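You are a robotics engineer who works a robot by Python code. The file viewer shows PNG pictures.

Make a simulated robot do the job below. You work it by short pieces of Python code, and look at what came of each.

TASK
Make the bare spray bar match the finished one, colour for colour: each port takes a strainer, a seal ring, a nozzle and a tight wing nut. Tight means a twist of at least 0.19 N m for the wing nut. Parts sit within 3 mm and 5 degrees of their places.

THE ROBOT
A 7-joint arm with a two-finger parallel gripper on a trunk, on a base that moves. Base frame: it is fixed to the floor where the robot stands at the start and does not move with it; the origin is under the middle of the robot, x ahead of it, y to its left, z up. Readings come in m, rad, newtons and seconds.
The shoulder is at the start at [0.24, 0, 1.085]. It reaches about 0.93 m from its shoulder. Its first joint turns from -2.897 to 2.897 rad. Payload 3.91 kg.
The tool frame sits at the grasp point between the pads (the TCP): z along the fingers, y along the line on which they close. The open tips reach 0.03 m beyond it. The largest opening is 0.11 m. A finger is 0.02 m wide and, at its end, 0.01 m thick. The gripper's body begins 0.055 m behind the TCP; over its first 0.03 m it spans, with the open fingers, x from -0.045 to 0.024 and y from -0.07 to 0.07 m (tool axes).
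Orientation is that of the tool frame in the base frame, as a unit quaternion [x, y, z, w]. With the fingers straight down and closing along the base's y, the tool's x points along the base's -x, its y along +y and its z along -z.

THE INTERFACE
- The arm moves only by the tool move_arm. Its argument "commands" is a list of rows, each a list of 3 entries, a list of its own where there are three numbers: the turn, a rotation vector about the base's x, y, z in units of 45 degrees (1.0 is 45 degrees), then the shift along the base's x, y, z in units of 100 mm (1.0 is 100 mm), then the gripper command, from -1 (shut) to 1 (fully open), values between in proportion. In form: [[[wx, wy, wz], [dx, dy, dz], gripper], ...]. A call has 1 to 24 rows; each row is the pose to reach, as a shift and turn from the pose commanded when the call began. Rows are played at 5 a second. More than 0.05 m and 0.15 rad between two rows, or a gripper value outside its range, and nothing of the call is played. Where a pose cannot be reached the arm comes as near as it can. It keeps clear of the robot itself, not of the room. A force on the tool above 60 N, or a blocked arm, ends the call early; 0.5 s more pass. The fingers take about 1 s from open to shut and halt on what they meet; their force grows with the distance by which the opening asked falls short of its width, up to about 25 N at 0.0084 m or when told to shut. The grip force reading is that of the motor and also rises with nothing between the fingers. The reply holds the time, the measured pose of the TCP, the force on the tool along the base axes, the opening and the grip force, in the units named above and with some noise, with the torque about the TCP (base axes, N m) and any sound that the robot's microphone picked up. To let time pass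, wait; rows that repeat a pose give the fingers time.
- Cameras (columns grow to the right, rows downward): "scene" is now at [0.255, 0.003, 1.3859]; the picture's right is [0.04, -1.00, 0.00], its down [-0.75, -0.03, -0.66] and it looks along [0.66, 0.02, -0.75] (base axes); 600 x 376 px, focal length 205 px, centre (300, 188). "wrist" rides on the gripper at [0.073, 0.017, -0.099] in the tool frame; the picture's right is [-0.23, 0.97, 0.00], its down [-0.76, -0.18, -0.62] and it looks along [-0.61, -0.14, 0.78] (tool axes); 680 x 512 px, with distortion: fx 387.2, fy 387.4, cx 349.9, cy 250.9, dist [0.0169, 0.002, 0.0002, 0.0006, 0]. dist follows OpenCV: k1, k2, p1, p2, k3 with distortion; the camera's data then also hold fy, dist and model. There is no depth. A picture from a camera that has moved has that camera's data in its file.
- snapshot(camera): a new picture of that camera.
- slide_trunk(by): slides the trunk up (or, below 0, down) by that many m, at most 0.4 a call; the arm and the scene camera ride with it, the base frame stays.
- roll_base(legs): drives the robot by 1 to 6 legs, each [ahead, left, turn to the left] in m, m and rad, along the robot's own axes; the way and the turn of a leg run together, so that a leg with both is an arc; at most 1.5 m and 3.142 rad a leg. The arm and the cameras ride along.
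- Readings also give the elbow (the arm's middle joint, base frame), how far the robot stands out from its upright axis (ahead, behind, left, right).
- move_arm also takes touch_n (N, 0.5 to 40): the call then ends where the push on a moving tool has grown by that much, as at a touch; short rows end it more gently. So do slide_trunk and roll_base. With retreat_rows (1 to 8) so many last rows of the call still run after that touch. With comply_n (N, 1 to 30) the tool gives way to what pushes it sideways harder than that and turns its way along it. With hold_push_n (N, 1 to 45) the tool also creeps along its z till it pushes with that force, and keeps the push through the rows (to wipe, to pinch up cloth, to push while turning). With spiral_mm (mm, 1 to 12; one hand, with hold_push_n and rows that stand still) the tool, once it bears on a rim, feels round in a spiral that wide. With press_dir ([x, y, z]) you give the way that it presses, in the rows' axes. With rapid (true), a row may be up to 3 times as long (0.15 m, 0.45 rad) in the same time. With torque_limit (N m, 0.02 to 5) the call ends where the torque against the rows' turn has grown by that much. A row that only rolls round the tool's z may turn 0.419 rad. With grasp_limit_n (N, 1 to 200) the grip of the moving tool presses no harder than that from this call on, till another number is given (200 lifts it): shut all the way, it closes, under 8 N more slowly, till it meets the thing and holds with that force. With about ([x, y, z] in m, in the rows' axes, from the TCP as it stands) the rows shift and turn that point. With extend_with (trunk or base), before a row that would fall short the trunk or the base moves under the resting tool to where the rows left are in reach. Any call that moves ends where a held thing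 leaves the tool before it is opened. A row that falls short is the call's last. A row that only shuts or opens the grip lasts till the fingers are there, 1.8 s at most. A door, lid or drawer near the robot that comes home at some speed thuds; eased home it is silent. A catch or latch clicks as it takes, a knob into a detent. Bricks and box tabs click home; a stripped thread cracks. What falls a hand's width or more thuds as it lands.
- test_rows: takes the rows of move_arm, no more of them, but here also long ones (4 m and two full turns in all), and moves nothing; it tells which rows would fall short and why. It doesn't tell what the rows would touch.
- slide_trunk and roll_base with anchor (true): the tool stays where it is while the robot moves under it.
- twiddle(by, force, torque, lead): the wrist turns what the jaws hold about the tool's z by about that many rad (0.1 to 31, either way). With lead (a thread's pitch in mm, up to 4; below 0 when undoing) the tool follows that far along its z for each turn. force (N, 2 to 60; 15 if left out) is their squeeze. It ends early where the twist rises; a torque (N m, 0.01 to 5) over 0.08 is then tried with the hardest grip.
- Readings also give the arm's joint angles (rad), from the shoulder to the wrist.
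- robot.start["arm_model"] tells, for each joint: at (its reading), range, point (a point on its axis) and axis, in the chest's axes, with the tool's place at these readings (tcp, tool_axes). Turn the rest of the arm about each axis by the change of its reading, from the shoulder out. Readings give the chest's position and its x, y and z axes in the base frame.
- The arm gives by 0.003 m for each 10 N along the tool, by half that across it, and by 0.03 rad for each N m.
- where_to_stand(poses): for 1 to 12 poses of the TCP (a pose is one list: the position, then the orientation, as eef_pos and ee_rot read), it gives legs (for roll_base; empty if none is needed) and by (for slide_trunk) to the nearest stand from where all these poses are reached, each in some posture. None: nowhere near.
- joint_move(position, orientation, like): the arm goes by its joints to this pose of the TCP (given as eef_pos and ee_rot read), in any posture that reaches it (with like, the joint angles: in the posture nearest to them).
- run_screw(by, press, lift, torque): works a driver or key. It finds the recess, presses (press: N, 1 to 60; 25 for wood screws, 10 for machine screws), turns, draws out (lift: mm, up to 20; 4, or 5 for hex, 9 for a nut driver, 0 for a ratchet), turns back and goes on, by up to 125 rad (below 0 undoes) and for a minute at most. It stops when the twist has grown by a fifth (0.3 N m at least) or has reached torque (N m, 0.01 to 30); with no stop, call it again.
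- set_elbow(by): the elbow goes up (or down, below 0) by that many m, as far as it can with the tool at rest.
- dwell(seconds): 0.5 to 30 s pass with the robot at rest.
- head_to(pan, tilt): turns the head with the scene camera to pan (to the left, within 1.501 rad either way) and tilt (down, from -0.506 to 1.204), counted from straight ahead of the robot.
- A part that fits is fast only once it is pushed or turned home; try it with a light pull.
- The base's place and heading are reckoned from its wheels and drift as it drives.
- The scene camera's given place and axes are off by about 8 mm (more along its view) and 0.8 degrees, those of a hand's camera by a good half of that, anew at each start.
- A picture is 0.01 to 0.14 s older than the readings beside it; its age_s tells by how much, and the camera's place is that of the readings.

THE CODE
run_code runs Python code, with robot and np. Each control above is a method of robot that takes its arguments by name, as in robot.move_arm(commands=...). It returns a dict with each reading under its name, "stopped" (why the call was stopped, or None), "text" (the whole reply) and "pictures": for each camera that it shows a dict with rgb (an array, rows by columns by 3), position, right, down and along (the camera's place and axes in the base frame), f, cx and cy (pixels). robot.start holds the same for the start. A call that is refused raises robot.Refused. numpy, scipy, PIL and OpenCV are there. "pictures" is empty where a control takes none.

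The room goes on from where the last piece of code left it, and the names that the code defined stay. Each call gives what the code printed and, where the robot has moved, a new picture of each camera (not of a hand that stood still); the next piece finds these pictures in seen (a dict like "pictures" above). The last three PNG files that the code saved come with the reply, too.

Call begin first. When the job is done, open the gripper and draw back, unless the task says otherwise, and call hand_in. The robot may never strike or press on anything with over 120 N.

Request:
begin()

```text
The code runs in /workdir/runs/start0.
time_s: 0.0
eef_pos: [0.5117, -0.2173, 1.1367]
ee_rot: [0.0, 1.0, 0.0, -0.001]
contact_force: [-0.3, -0.1, 0.0]
torque: [0.03, 0.01, 0.0]
width: 0.1102
finger_force: 0.0
joint angles: [-0.41, 1.834, 0.981, 2.056, 1.03, 1.932, 1.314]
elbow: [0.5655, 0.1084, 1.1973]
trunk travel left (down, up): [-0.6, 0.082]
robot x, y, heading: [0.0009, 0.004, -0.001]
stands out: [0.637, 0.34, 0.34, 0.34]
chest position: [0.1395, 0.0007, 1.0849]
chest axes: [[1.0, 0.0, 0.0], [0.0, 1.0, 0.0], [0.0, 0.0, 1.0]]
head pan, tilt: [0.035, 0.852]
at 0 s; pictures: scene, wrist
```

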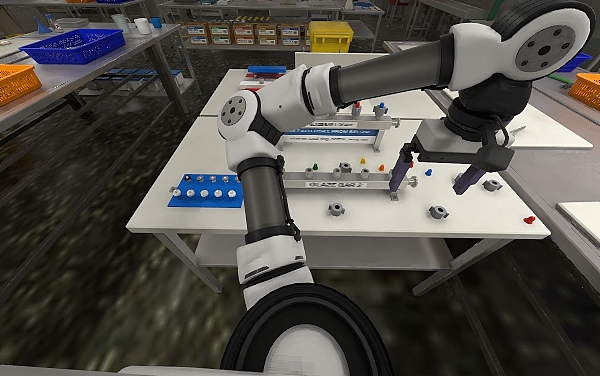

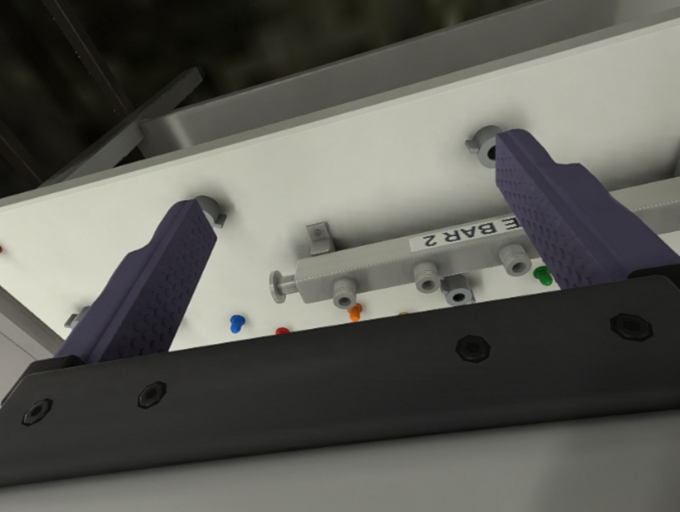

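```python
import numpy as np, cv2, json
from PIL import Image
s=robot.start
for k,v in s.items():
    if k not in('pictures','text'): print(k,v)
for c,p in s['pictures'].items():
    print(c,{k:v for k,v in p.items() if k!='rgb'}, p['rgb'].shape)
im=Image.fromarray(s['pictures']['scene']['rgb']).crop((120,60,560,260)).resize((1760,800),Image.LANCZOS); im.save('a.png')
```

```text
stopped None
time_s 0.0
eef_pos [0.5117, -0.2173, 1.1367]
ee_rot [0.0, 1.0, 0.0, -0.001]
contact_force [-0.3, -0.1, 0.0]
torque [0.03, 0.01, 0.0]
width 0.1102
finger_force 0.0
joint angles [-0.41, 1.834, 0.981, 2.056, 1.03, 1.932, 1.314]
elbow [0.5655, 0.1084, 1.1973]
trunk travel left (down, up) [-0.6, 0.082]
robot x, y, heading [0.0009, 0.004, -0.001]
stands out [0.637, 0.34, 0.34, 0.34]
chest position [0.1395, 0.0007, 1.0849]
chest axes [[1.0, 0.0, 0.0], [0.0, 1.0, 0.0], [0.0, 0.0, 1.0]]
head pan, tilt [0.035, 0.852]
arm_model {'at': [-0.41085, 1.83504, 0.98018, 2.05652, 1.02974, 1.93156, 1.31441], 'range': [[-2.86234, 2.86234], [-1.15192, 2.16421], [-2.56563, 2.56563], [0.03491, 2.56563], [-2.86234, 2.86234], [-2.00713, 2.00713], [-3.00197, 3.00197]], 'point': [[0.1, 0.0, 0.1], [0.1, 0.0, 0.0], [0.1956, 0.0416, 0.0282], [0.4256, 0.1099, 0.113], [0.4291, 0.0042, 0.1707], [0.3709, -0.2173, 0.2572], [0.3709, -0.2173, 0.1872]], 'axis': [[0.0, 0.0, -1.0], [0.3994, -0.9168, 0.0], [0.885, 0.3856, 0.2611], [0.4213, -0.4239, -0.8018], [-0.2376, -0.9048, 0.3535], [0.9672, -0.254, 0.0001], [0.0, -0.0005, -1.0]], 'slides': [False, False, False, False, False, False, False], 'tcp': [0.3709, -0.2174, 0.0522], 'tool_axes': [[-1.0, 0.0004, 0.0], [0.0004, 1.0, -0.0005], [0.0, -0.0005, -1.0]]}
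scene {'position': array([0.255 , 0.003 , 1.3859]), 'right': array([ 0.0354, -0.9994,  0.    ]), 'down': array([-0.7519, -0.0266, -0.6587]), 'along': array([ 0.6583,  0.0233, -0.7524]), 'f': 205.2, 'cx': 300.0, 'cy': 188.0, 'age_s': 0.053} (376, 600, 3)
wrist {'position': array([ 0.4368, -0.2001,  1.2356]), 'right': array([ 2.269e-01,  9.739e-01, -7.000e-04]), 'down': array([ 0.7619, -0.1771,  0.623 ]), 'along': array([ 0.6066, -0.142 , -0.7822]), 'f': 387.2, 'cx': 349.9, 'cy': 250.9, 'fy': 387.4, 'dist': array([0.0169, 0.002 , 0.0002, 0.0006, 0.    ]), 'model': 'radial', 'age_s': 0.045} (512, 680, 3)
at 0 s; pictures: a.png
```

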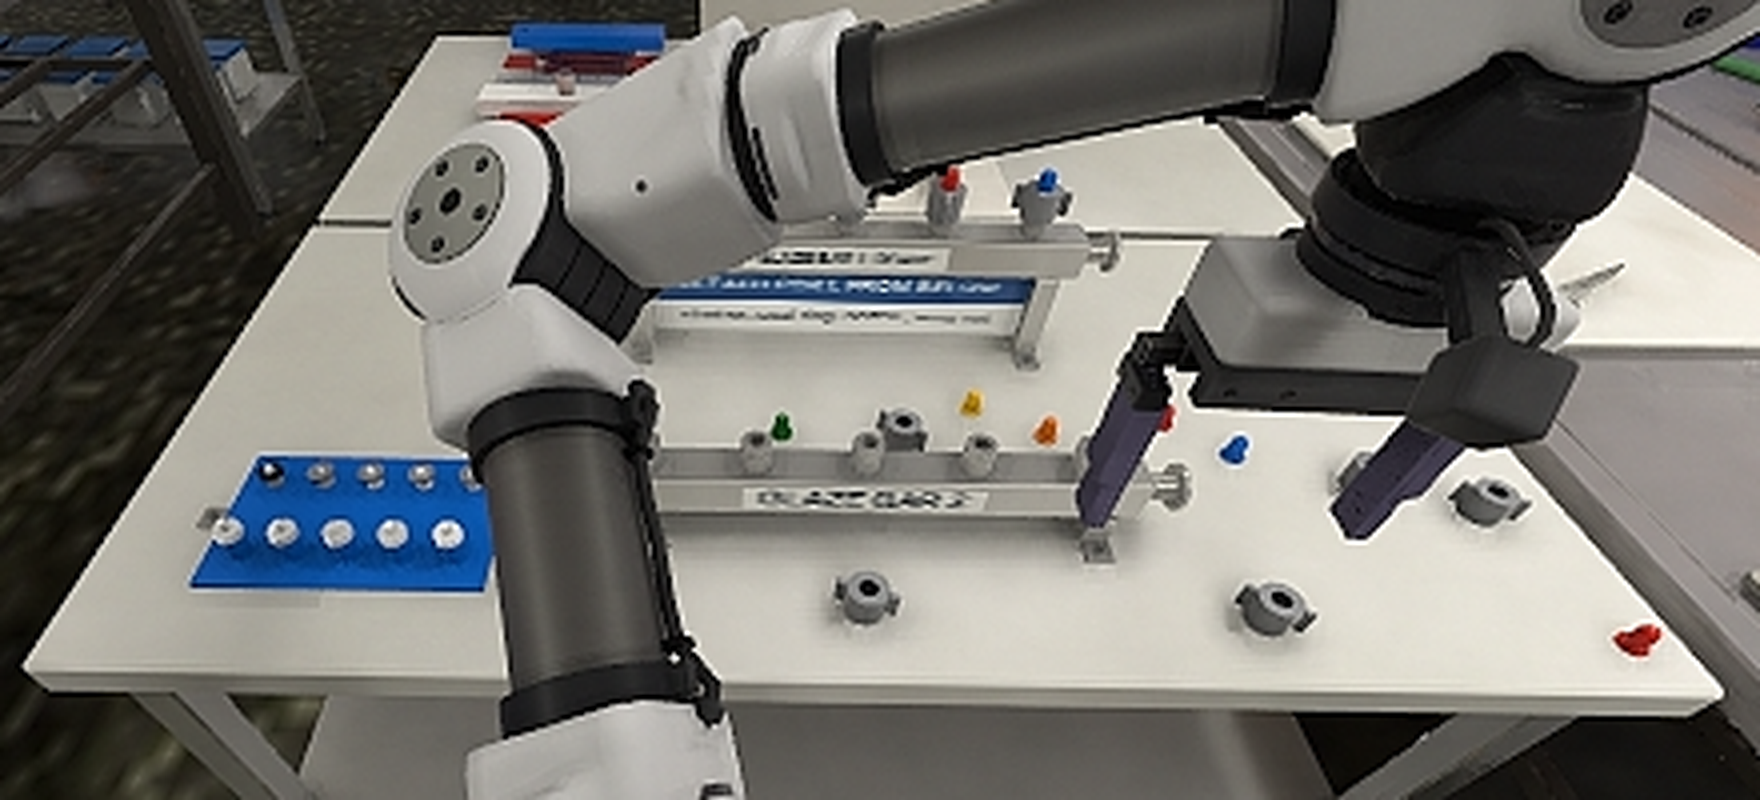

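```python
from scipy.spatial.transform import Rotation as Rot
import time
np.set_printoptions(precision=4,suppress=True,linewidth=150)
def ray(p,u,v):
    if 'dist' in p:
        K=np.array([[p['f'],0,p['cx']],[0,p['fy'],p['cy']],[0,0,1.]])
        x,y=cv2.undistortPoints(np.array([[[u,v]]],float),K,np.array(p['dist']))[0,0]
    else: x=(u-p['cx'])/p['f']; y=(v-p['cy'])/p['f']
    d=x*np.array(p['right'])+y*np.array(p['down'])+np.array(p['along'])
    return np.array(p['position']),d/np.linalg.norm(d)
def onz(p,u,v,z):
    o,d=ray(p,u,v); return o+d*(z-o[2])/d[2]
def tri(obs):
    A=np.zeros((3,3));b=np.zeros(3);rs=[]
    for p,u,v in obs:
        o,d=ray(p,u,v);M=np.eye(3)-np.outer(d,d);A+=M;b+=M@o;rs.append((o,M))
    X=np.linalg.solve(A,b)
    return X,[np.linalg.norm(M@(X-o)) for o,M in rs]
def proj(p,X):
    X=np.atleast_2d(X)-np.array(p['position'])
    c=np.stack([X@np.array(p['right']),X@np.array(p['down']),X@np.array(p['along'])],1)
    x=c[:,0]/c[:,2];y=c[:,1]/c[:,2]
    if 'dist' in p:
        k1,k2,p1,p2,k3=p['dist'];r2=x*x+y*y;f=1+k1*r2+k2*r2*r2
        x,y=x*f+2*p1*x*y+p2*(r2+2*x*x),y*f+p1*(r2+2*y*y)+2*p2*x*y
    return np.stack([x*p['f']+p['cx'],y*p.get('fy',p['f'])+p['cy']],1)
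S0=s['pictures']['scene'];W0=s['pictures']['wrist']
print('blue',tri([(S0,120+1236/4,60+450/4),(W0,237,323)]))
print('orange',tri([(S0,120+1046/4,60+430/4),(W0,355,313)]))
print('green',tri([(S0,120+782/4,60+427/4),(W0,543,275)]))
print('foot',tri([(S0,120+1097/4,60+550/4),(W0,318,232)]))
print('port3',tri([(S0,120+985/4,60+441/4),(W0,431,285)]))
print('port2',tri([(S0,120+871/4,60+439/4),(W0,520,267)]))
```

```text
blue (array([ 0.853 , -0.4827,  0.8225]), [np.float64(0.0047135760545803295), np.float64(0.004713576054580201)])
orange (array([ 0.8465, -0.2891,  0.848 ]), [np.float64(0.004002558719472693), np.float64(0.004002558719472792)])
green (array([ 0.8203, -0.0348,  0.8628]), [np.float64(0.00030302999484581615), np.float64(0.0003030299948458529)])
foot (array([ 0.7102, -0.3069,  0.8304]), [np.float64(0.0010972921412136833), np.float64(0.0010972921412138216)])
port3 (array([ 0.715 , -0.1824,  0.9527]), [np.float64(0.0015608538437762525), np.float64(0.0015608538437764297)])
port2 (array([ 0.7137, -0.0961,  0.9512]), [np.float64(0.00017452303424104768), np.float64(0.0001745230342413037)])
at 0 s; pictures: none, as the robot has not moved
```

```python
ST={'r':s,'g':1.0}
def upd(r):
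    ST['r']=r; return r
def cur():
    r=ST['r']; return np.array(r['eef_pos']),Rot.from_quat(r['ee_rot'])
RD=Rot.from_quat([0,1,0,0])
def Ryaw(deg,tilt=0): # yaw about base z; tilt about tool y
    return Rot.from_euler('z',deg,degrees=True)*RD*Rot.from_euler('y',tilt,degrees=True)
def g_of(w): return float(np.clip(w/0.11*2-1,-1,1))
def brief(r):
    p=np.array(r['eef_pos']);R=Rot.from_quat(r['ee_rot']);e=(R*RD.inv()).as_rotvec(degrees=True)
    print('t',r['time_s'],'p',p,'rv',e.round(1),'F',r['contact_force'],'T',r['torque'],'w',r['width'],'ff',r['finger_force'],'stop',r['stopped'])
def goto(p=None,R=None,g=None,step=0.04,astep=0.12,hold=0,quiet=False,**kw):
    p0,R0=cur()
    if p is None:p=p0
    if R is None:R=R0
    if g is not None: ST['g']=g
    d=np.array(p,float)-p0; w=(R*R0.inv()).as_rotvec()
    n=int(max(1,np.ceil(np.linalg.norm(d)/step),np.ceil(np.linalg.norm(w)/astep)))
    if n+hold>24:
        f=20/n
        r=goto(p0+d*f,Rot.from_rotvec(w*f)*R0,None,step*1.01,astep*1.01,quiet=True,**kw)
        if r['stopped']: brief(r); return r
        return goto(p,R,None,step,astep,hold,quiet,**kw)
    rows=[[list(w*(i/n)/(np.pi/4)),list(d*(i/n)*10),ST['g']] for i in range(1,n+1)]
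    rows+=[rows[-1]]*hold
    r=upd(robot.move_arm(commands=rows,**kw))
    if not quiet: brief(r)
    return r
def snap(c='wrist'):
    r=robot.snapshot(camera=c); return r['pictures'][c]
def save(p,name,box=None,k=1,rot=False):
    im=Image.fromarray(p['rgb'])
    if box: im=im.crop(box)
    im=im.resize((int(im.width*k),int(im.height*k)),Image.LANCZOS)
    if rot: im=im.rotate(180)
    im.save(name)
r=goto([0.62,-0.40,1.15],RD)
print(r['text'])
A=snap();save(A,'a.png',(0,0,680,380),2.5,True)
r=goto([0.74,-0.10,1.20],RD)
B=snap();save(B,'b.png',(0,0,680,380),2.5,True)
```

```text
t 1.7 p [ 0.6203 -0.3989  1.1512] rv [ 0.1  0.2 -0.1] F [0.8, -0.2, 0.2] T [0.0, -0.01, -0.01] w 0.1102 ff 0.1 stop None
time_s: 1.7
eef_pos: [0.6203, -0.3989, 1.1512]
ee_rot: [0.001, 1.0, 0.001, -0.002]
contact_force: [0.8, -0.2, 0.2]
torque: [0.0, -0.01, -0.01]
width: 0.1102
finger_force: 0.1
joint angles: [0.096, 1.958, 1.318, 1.304, 1.243, 1.902, 1.637]
elbow: [0.5646, -0.0681, 1.2284]
joints allow a turn about the tool's z of: [1.396, -4.712]
trunk travel left (down, up): [-0.6, 0.082]
robot x, y, heading: [0.0009, 0.004, -0.001]
stands out: [0.666, 0.34, 0.34, 0.469]
chest position: [0.1397, 0.0008, 1.0836]
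chest axes: [[1.0, 0.0001, 0.0], [-0.0001, 1.0, -0.0003], [0.0, 0.0003, 1.0]]
head pan, tilt: [0.035, 0.852]
t 4.0 p [ 0.7386 -0.1018  1.1992] rv [-0.3 -0.5 -0.1] F [1.0, 0.1, -0.2] T [0.02, 0.01, 0.01] w 0.1102 ff 0.0 stop None
at 4 s; pictures: scene, wrist, a.png, b.png
```

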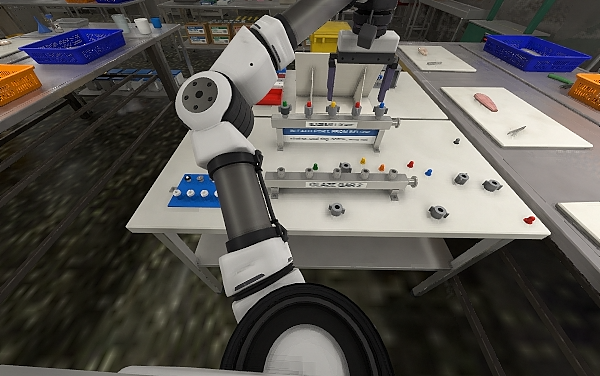

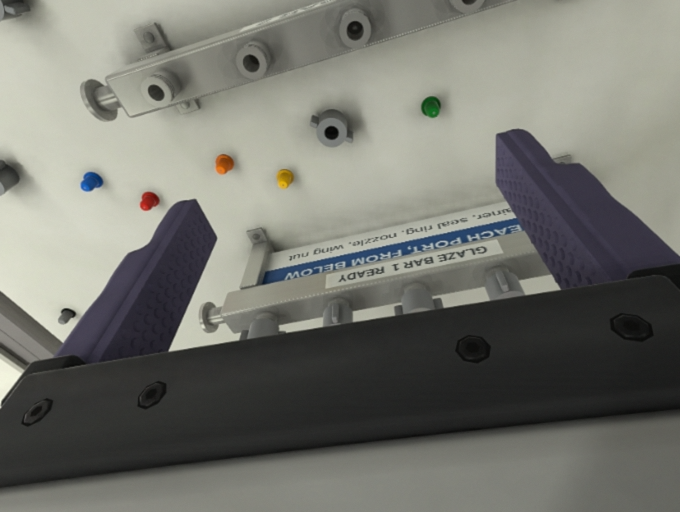

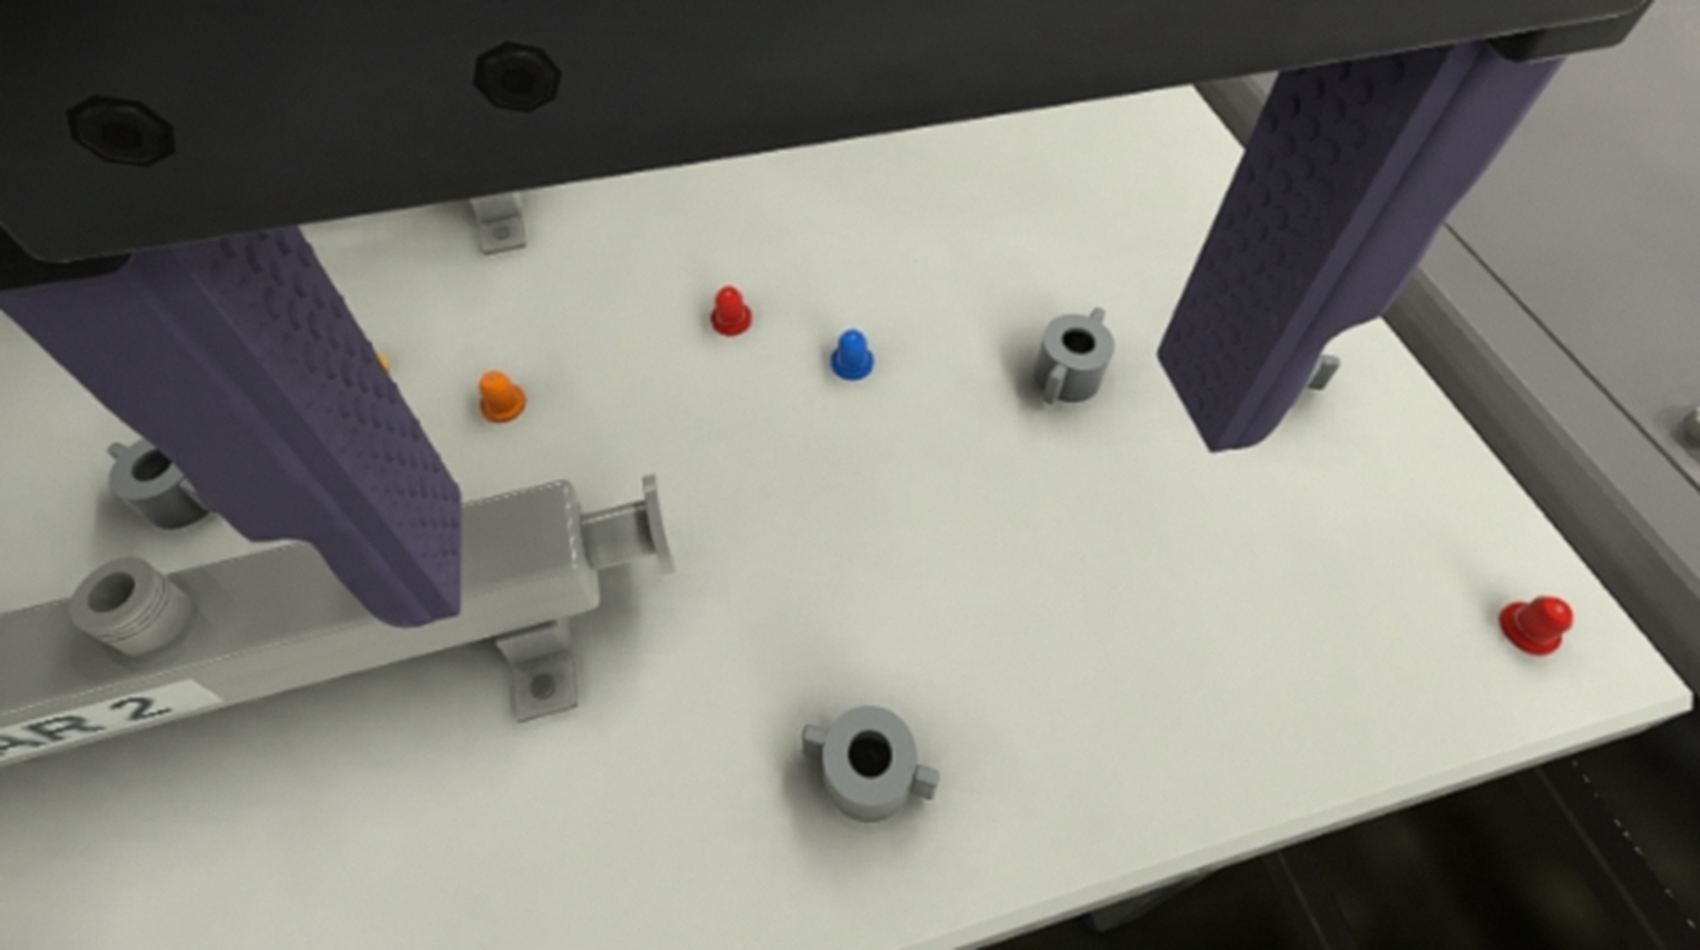

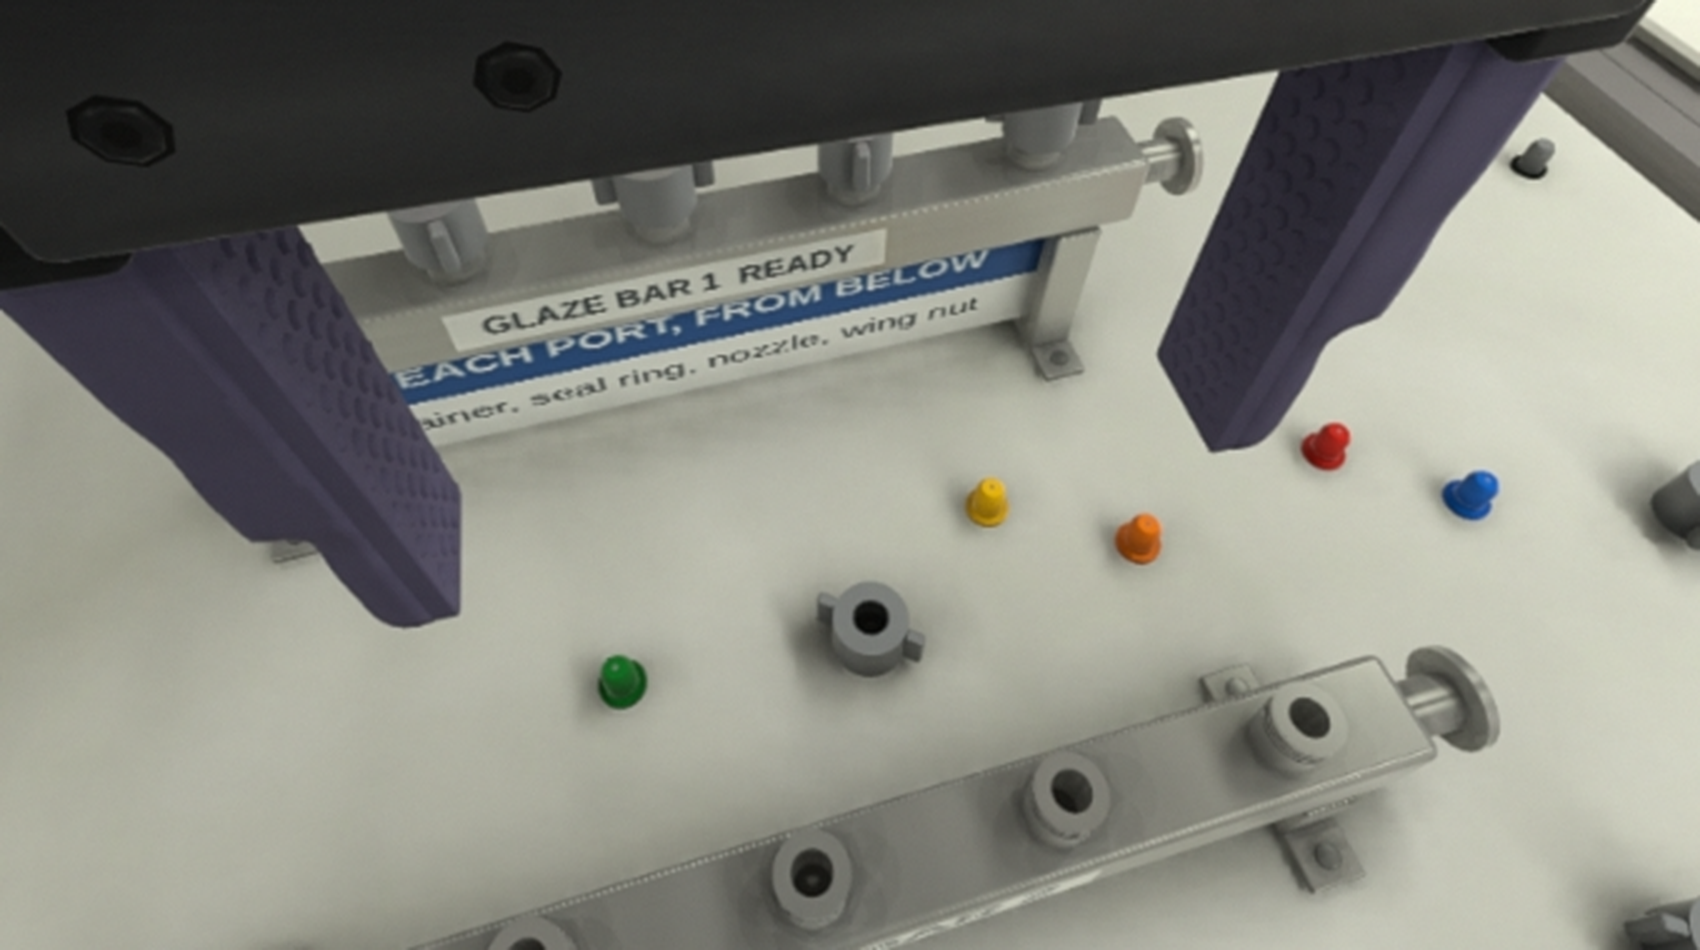

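```python
S1=seen['scene'];save(S1,'a.png',(250,80,550,240),6)
r=goto([0.82,-0.10,1.27],Ryaw(0,-12))
print(r['text'])
C=snap();save(C,'b.png',(0,0,680,380),2.5,True)
r=goto([0.66,0.30,1.15],RD)
D=snap();save(D,'c.png',(0,0,680,380),2.5,True)
print(r['text'])
```

```text
t 5.2 p [ 0.8187 -0.0993  1.2704] rv [  0.1 -11.6   0.2] F [-0.3, -0.3, -0.6] T [-0.02, 0.02, 0.01] w 0.1102 ff 0.1 stop None
time_s: 5.2
eef_pos: [0.8187, -0.0993, 1.2704]
ee_rot: [-0.002, 0.995, 0.001, 0.101]
contact_force: [-0.3, -0.3, -0.6]
torque: [-0.02, 0.02, 0.01]
width: 0.1102
finger_force: 0.1
joint angles: [-0.386, 2.096, 1.234, 0.969, 1.424, 1.965, 2.447]
elbow: [0.5351, 0.0831, 1.2744]
joints allow a turn about the tool's z of: [0.524, -5.411]
trunk travel left (down, up): [-0.6, 0.082]
robot x, y, heading: [0.0009, 0.004, -0.001]
stands out: [0.852, 0.34, 0.34, 0.34]
chest position: [0.14, 0.001, 1.0852]
chest axes: [[1.0, 0.0, 0.0], [0.0, 1.0, 0.0001], [0.0, -0.0001, 1.0]]
head pan, tilt: [0.035, 0.852]
t 8.1 p [0.6609 0.3    1.1489] rv [-0.2 -0.2 -0.2] F [-0.3, -0.7, -0.3] T [0.02, 0.03, -0.01] w 0.1102 ff 0.0 stop None
time_s: 8.1
eef_pos: [0.6609, 0.3, 1.1489]
ee_rot: [0.002, 1.0, -0.002, 0.002]
contact_force: [-0.3, -0.7, -0.3]
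torque: [0.02, 0.03, -0.01]
width: 0.1102
finger_force: 0.0
joint angles: [-1.398, 1.892, 1.201, 1.459, 1.265, 1.951, 2.964]
elbow: [0.3302, 0.3253, 1.209]
joints allow a turn about the tool's z of: [0.0, -1.047]
trunk travel left (down, up): [-0.6, 0.082]
robot x, y, heading: [0.0009, 0.004, -0.001]
stands out: [0.706, 0.34, 0.394, 0.34]
chest position: [0.1403, -0.0004, 1.0841]
chest axes: [[1.0, -0.0001, 0.0], [0.0001, 1.0, 0.0002], [0.0, -0.0002, 1.0]]
head pan, tilt: [0.035, 0.852]
at 8 s; pictures: scene, wrist, a.png, b.png, c.png
```

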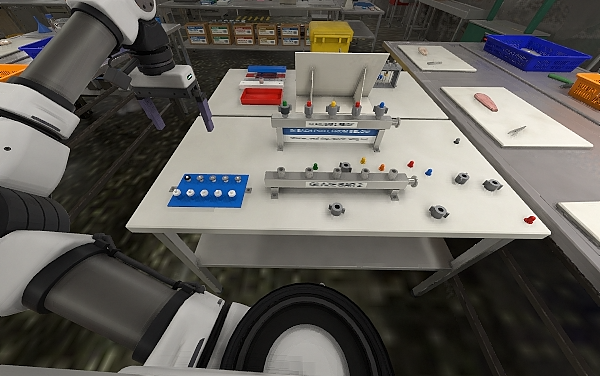

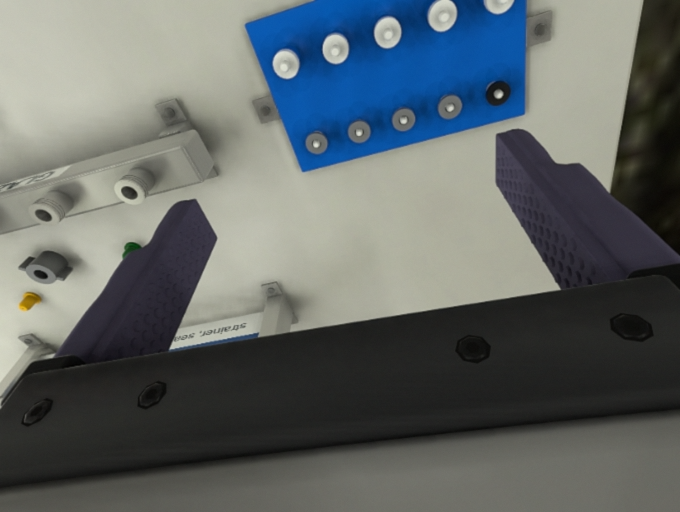

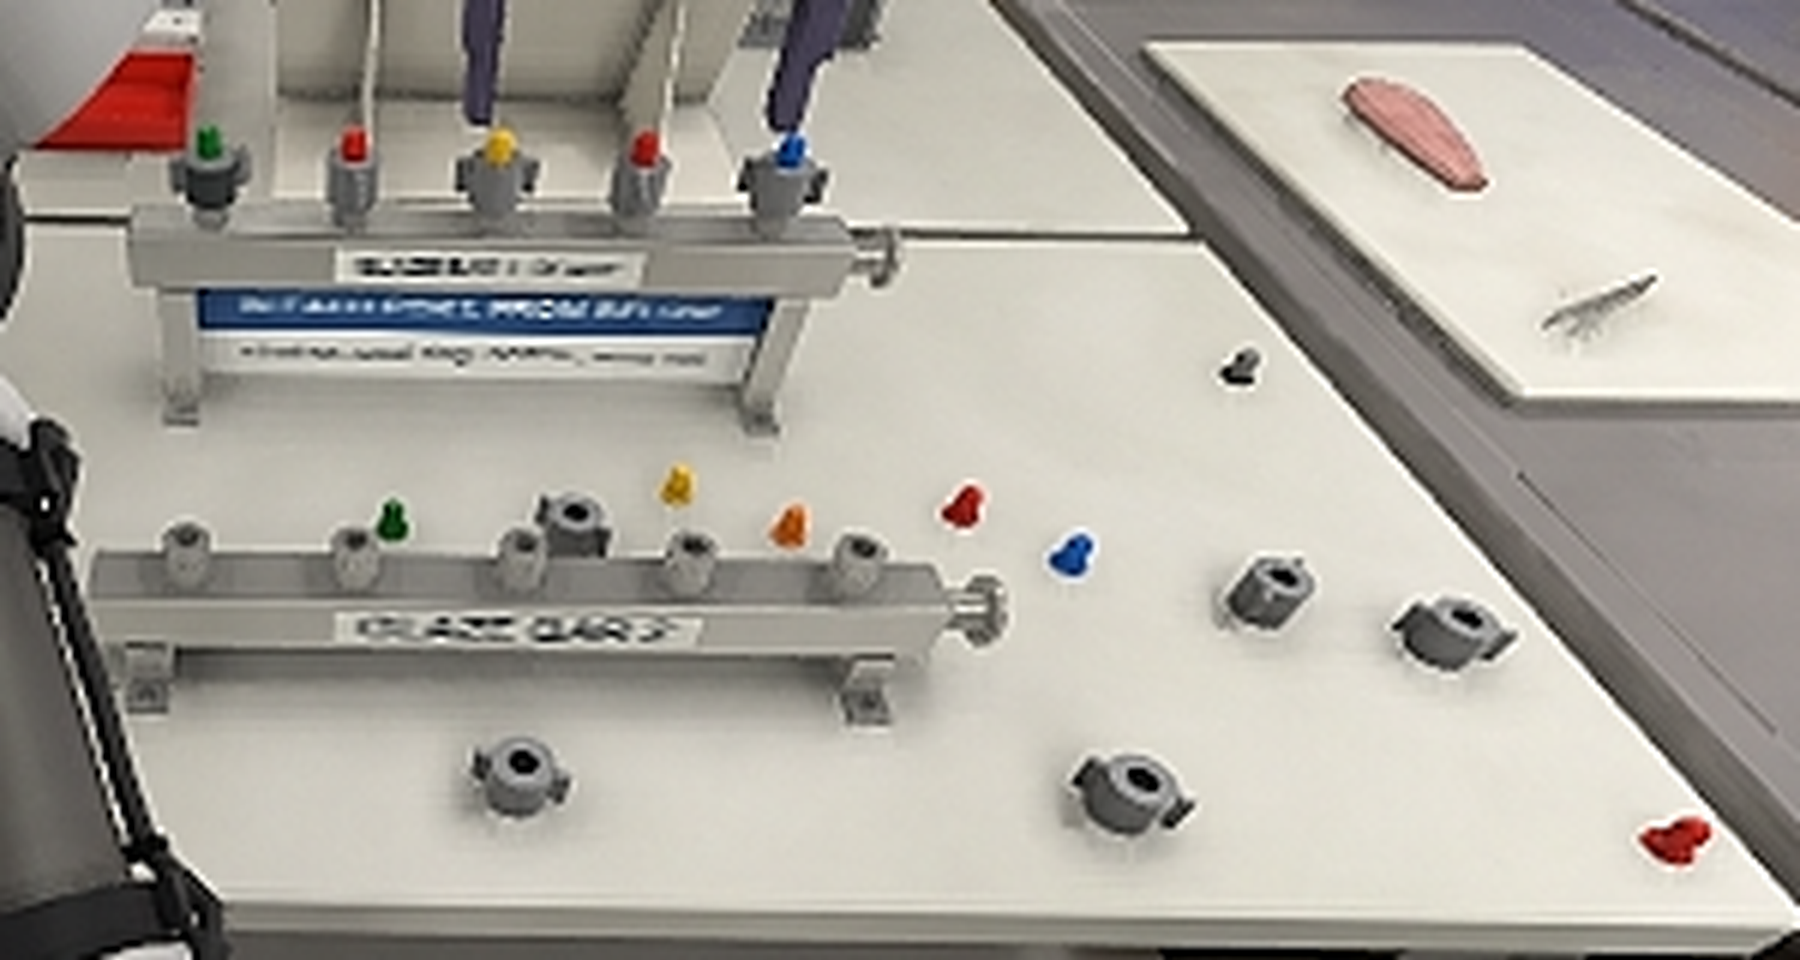

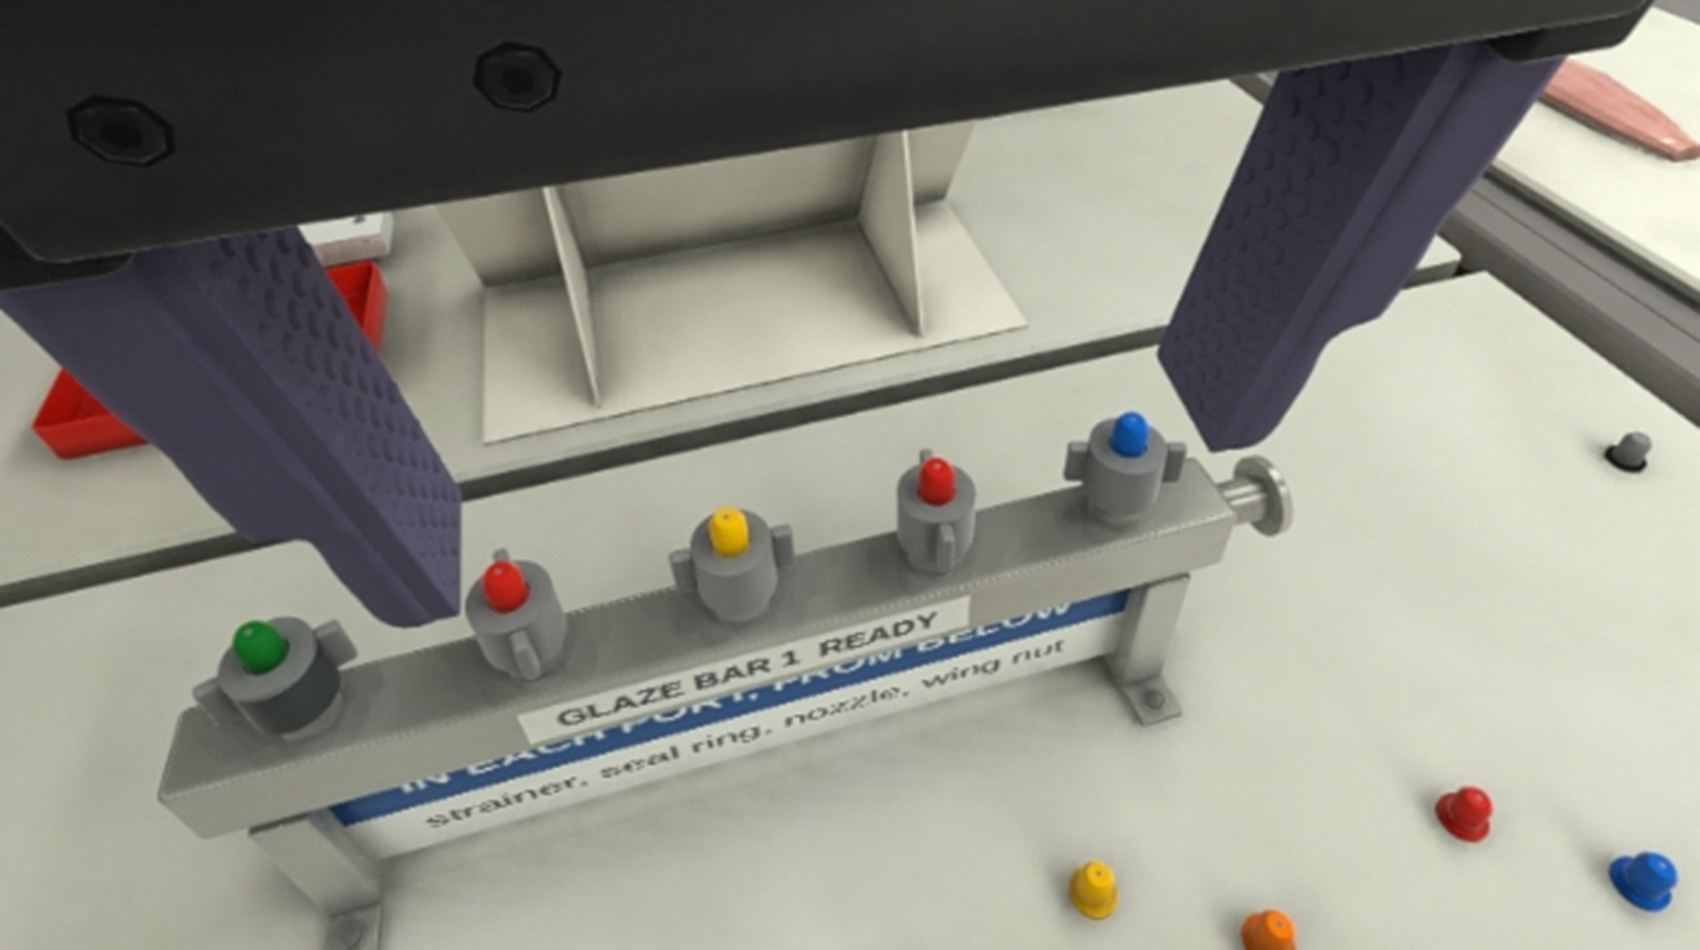

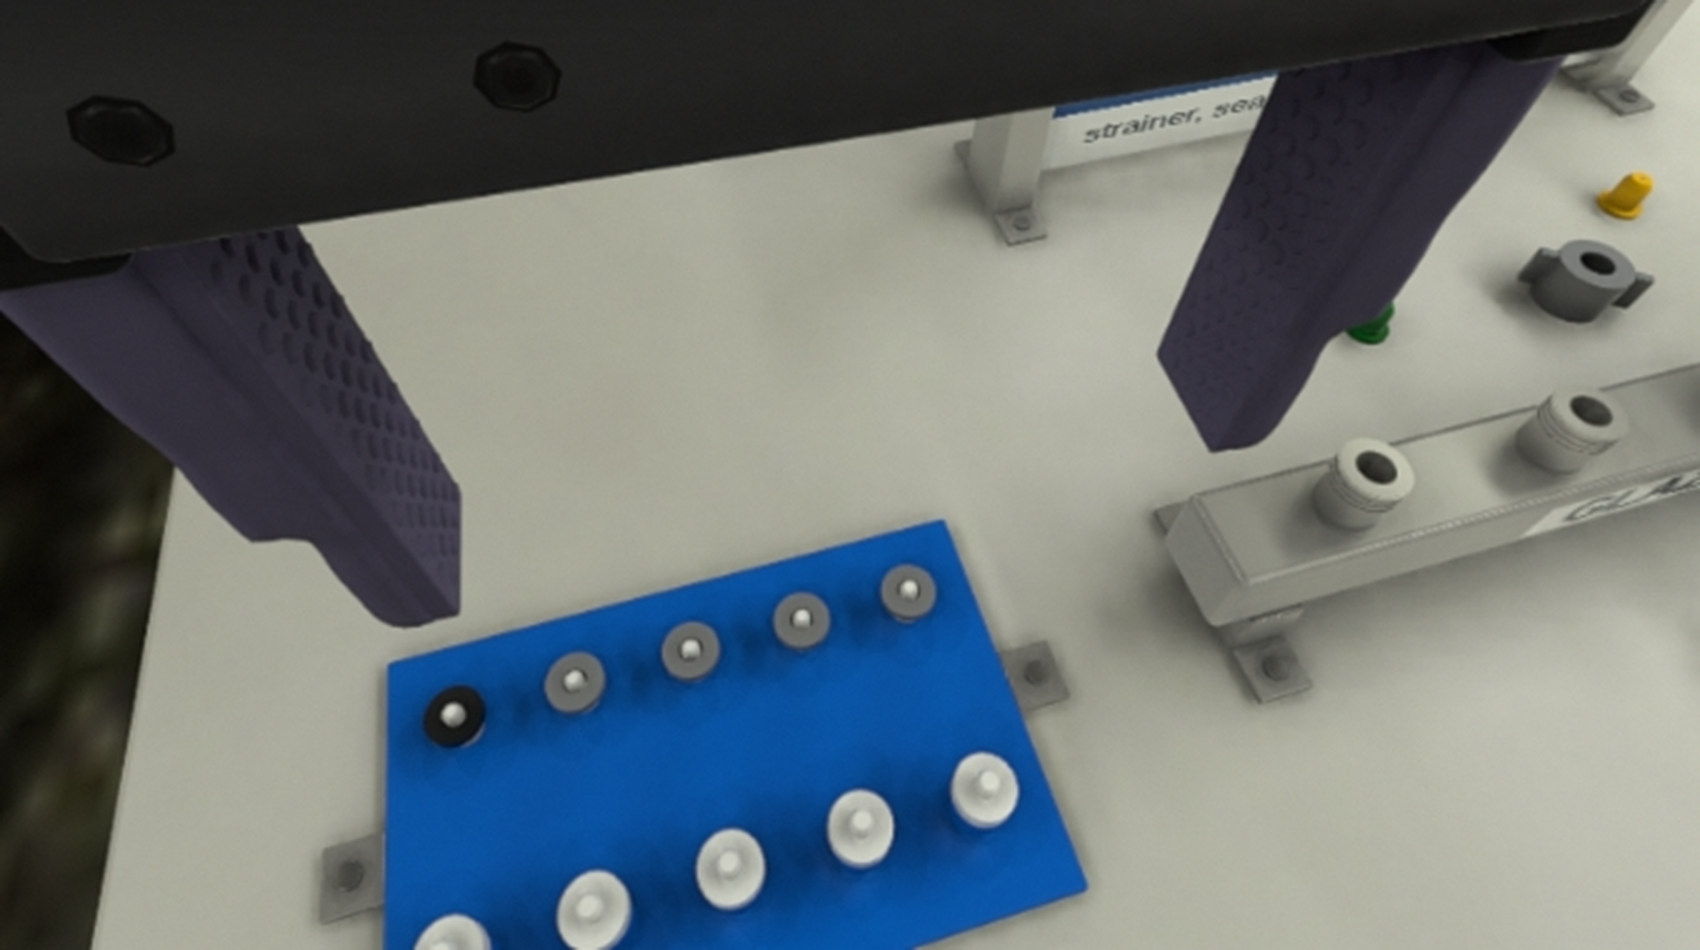

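```python
VIEWS=[]
def view(tag=''):
    r=robot.snapshot(camera='wrist'); p=r['pictures']['wrist']
    p=dict(p); p['tag']=tag
    rr=r if 'eef_pos' in r else ST['r']
    p['eef']=np.array(rr['eef_pos']);p['q']=np.array(rr['ee_rot'])
    VIEWS.append(p); return p
r=robot.snapshot(camera='wrist'); print(r.keys(), r['text'])
r=upd(robot.slide_trunk(by=0.06)); brief(r)
r=goto([0.64,0.27,0.99],RD,hold=2)
print(r['text'])
E=view('tray');save(E,'a.png',(0,0,680,380),2.5,True)
```

```text
dict_keys(['stopped', 'text', 'taken', 'pictures']) taken
t 9.4 p [0.6613 0.2994 1.2085] rv [-0.1 -0.2 -0.1] F [0.3, -0.5, 0.8] T [0.01, 0.02, -0.03] w 0.1102 ff 0.0 stop None
t 11.1 p [0.6405 0.2705 0.9917] rv [-0.1 -0.2 -0.2] F [0.2, 1.2, 0.3] T [0.03, 0.01, -0.02] w 0.1102 ff 0.2 stop None
time_s: 11.1
eef_pos: [0.6405, 0.2705, 0.9917]
ee_rot: [0.002, 1.0, -0.001, 0.002]
contact_force: [0.2, 1.2, 0.3]
mean force: [-0.09, -0.1, -0.62]
torque: [0.03, 0.01, -0.02]
width: 0.1102
finger_force: 0.2
joint angles: [-1.527, 1.602, 1.464, 1.868, 1.508, 1.66, 2.8]
elbow: [0.292, 0.3561, 1.1614]
joints allow a turn about the tool's z of: [0.175, -5.76]
trunk travel left (down, up): [-0.66, 0.022]
robot x, y, heading: [0.0009, 0.004, -0.001]
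stands out: [0.686, 0.34, 0.419, 0.34]
chest position: [0.1405, -0.0009, 1.1463]
chest axes: [[1.0, 0.0, 0.0002], [0.0, 1.0, 0.0001], [-0.0002, -0.0001, 1.0]]
head pan, tilt: [0.035, 0.852]
at 11 s; pictures: scene, wrist, a.png
```

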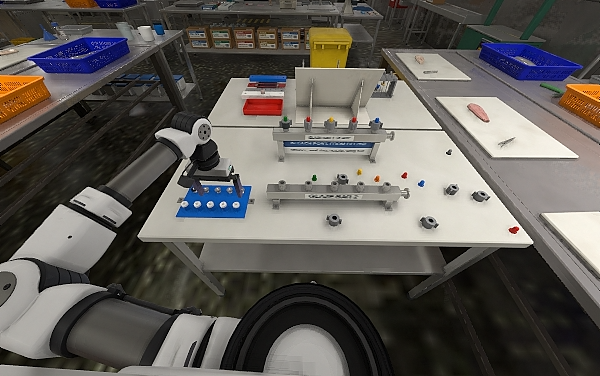

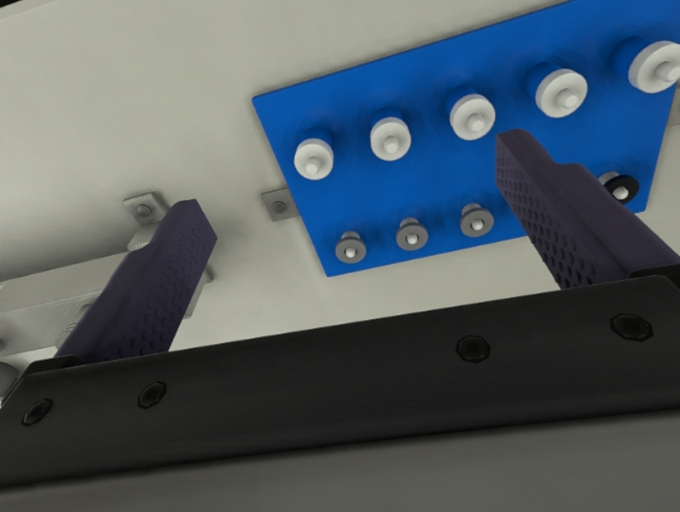

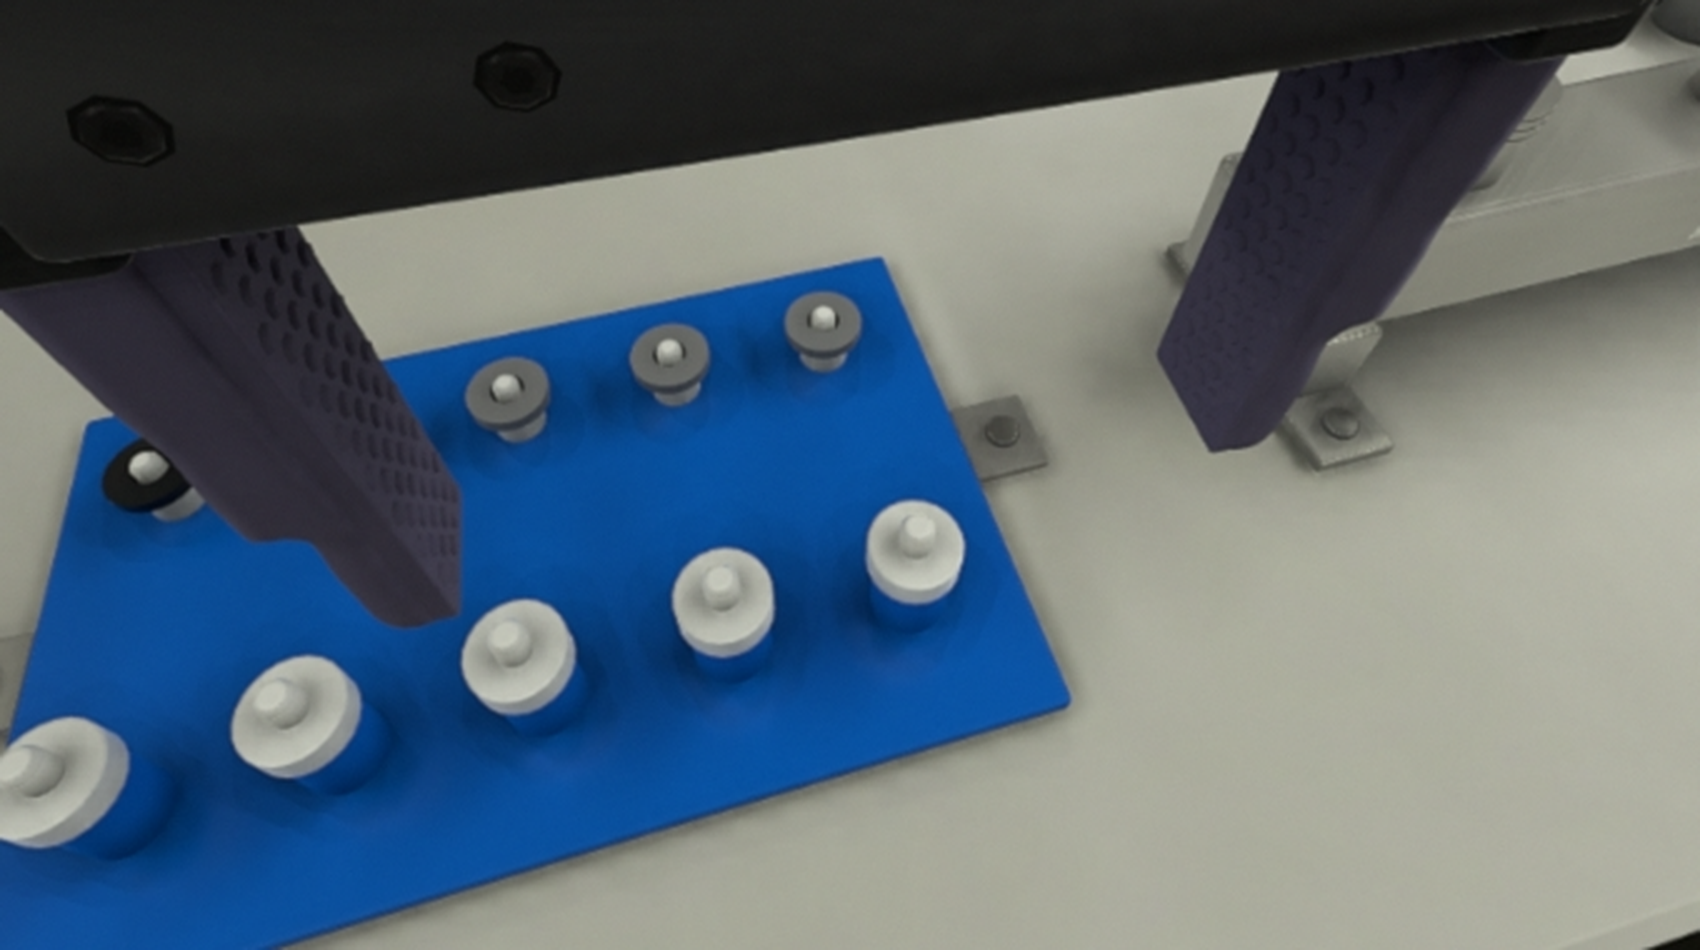

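```python
def sheet(ps,name,cols=2,box=(0,0,680,340),k=1.3):
    ims=[Image.fromarray(p['rgb']).crop(box) for p in ps]
    w,h=int(ims[0].width*k),int(ims[0].height*k)
    rows=(len(ims)+cols-1)//cols
    o=Image.new('RGB',(w*cols,h*rows))
    for i,im in enumerate(ims): o.paste(im.resize((w,h),Image.LANCZOS),((i%cols)*w,(i//cols)*h))
    o.save(name)
vs=[]
for (x,y,z,yaw) in [(0.68,0.32,0.97,0),(0.68,0.32,0.97,45),(0.68,0.32,0.97,90),(0.68,0.32,0.97,135),(0.66,0.32,0.97,180),(0.66,0.32,1.04,180),(0.66,0.32,1.04,90),(0.68,0.32,1.04,20)]:
    r=goto([x,y,z],Ryaw(yaw),hold=3)
    print(r['joint angles'])
    vs.append(view('tray'))
sheet(vs[:4],'a.png');sheet(vs[4:],'b.png')
```

```text
t 12.1 p [0.6807 0.32   0.9689] rv [0.2 0.1 0.3] F [-0.8, 0.6, 0.5] T [-0.02, 0.01, 0.01] w 0.1102 ff 0.2 stop None
[-1.443, 1.583, 1.511, 1.632, 1.557, 1.63, 2.944]
t 14.2 p [0.6798 0.3192 0.9706] rv [ 0.4  0.1 45. ] F [0.7, 0.2, 0.5] T [-0.01, 0.01, 0.0] w 0.1102 ff 0.1 stop None
[-1.443, 1.597, 1.52, 1.634, 1.546, 1.623, 2.166]
t 16.3 p [0.6804 0.3213 0.9707] rv [-0.  -0.3 90. ] F [-0.6, -0.1, -0.9] T [-0.01, -0.01, 0.0] w 0.1102 ff 0.1 stop None
[-1.447, 1.613, 1.518, 1.634, 1.529, 1.616, 1.382]
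t 18.4 p [0.6791 0.3189 0.9691] rv [ -0.4  -0.  135.1] F [0.5, 0.2, 0.6] T [0.01, 0.0, -0.03] w 0.1102 ff 0.1 stop None
[-1.449, 1.627, 1.534, 1.634, 1.511, 1.599, 0.599]
t 20.5 p [0.66   0.3209 0.9701] rv [  0.2  -0.  179.8] F [0.1, -0.2, 0.0] T [-0.01, -0.03, 0.02] w 0.1102 ff 0.1 stop None
[-1.499, 1.611, 1.538, 1.695, 1.527, 1.6, -0.194]
t 21.6 p [0.6591 0.3184 1.0399] rv [   0.     0.2 -179.7] F [0.0, -0.8, 0.0] T [0.03, 0.0, -0.03] w 0.1102 ff 0.1 stop None
[-1.492, 1.702, 1.445, 1.669, 1.429, 1.682, -0.197]
t 25.1 p [0.6612 0.3209 1.0394] rv [-0.1  0.3 90. ] F [-0.2, 0.2, -0.2] T [0.02, -0.03, -0.02] w 0.1102 ff 0.1 stop None
[-1.484, 1.658, 1.407, 1.658, 1.466, 1.728, 1.386]
t 28.0 p [0.6795 0.32   1.0409] rv [ 0.1 -0.2 19.7] F [-0.4, 0.4, -0.1] T [0.02, 0.04, -0.01] w 0.1102 ff 0.1 stop None
[-1.435, 1.663, 1.419, 1.604, 1.475, 1.716, 2.615]
at 28 s; pictures: scene, wrist, a.png, b.png
```

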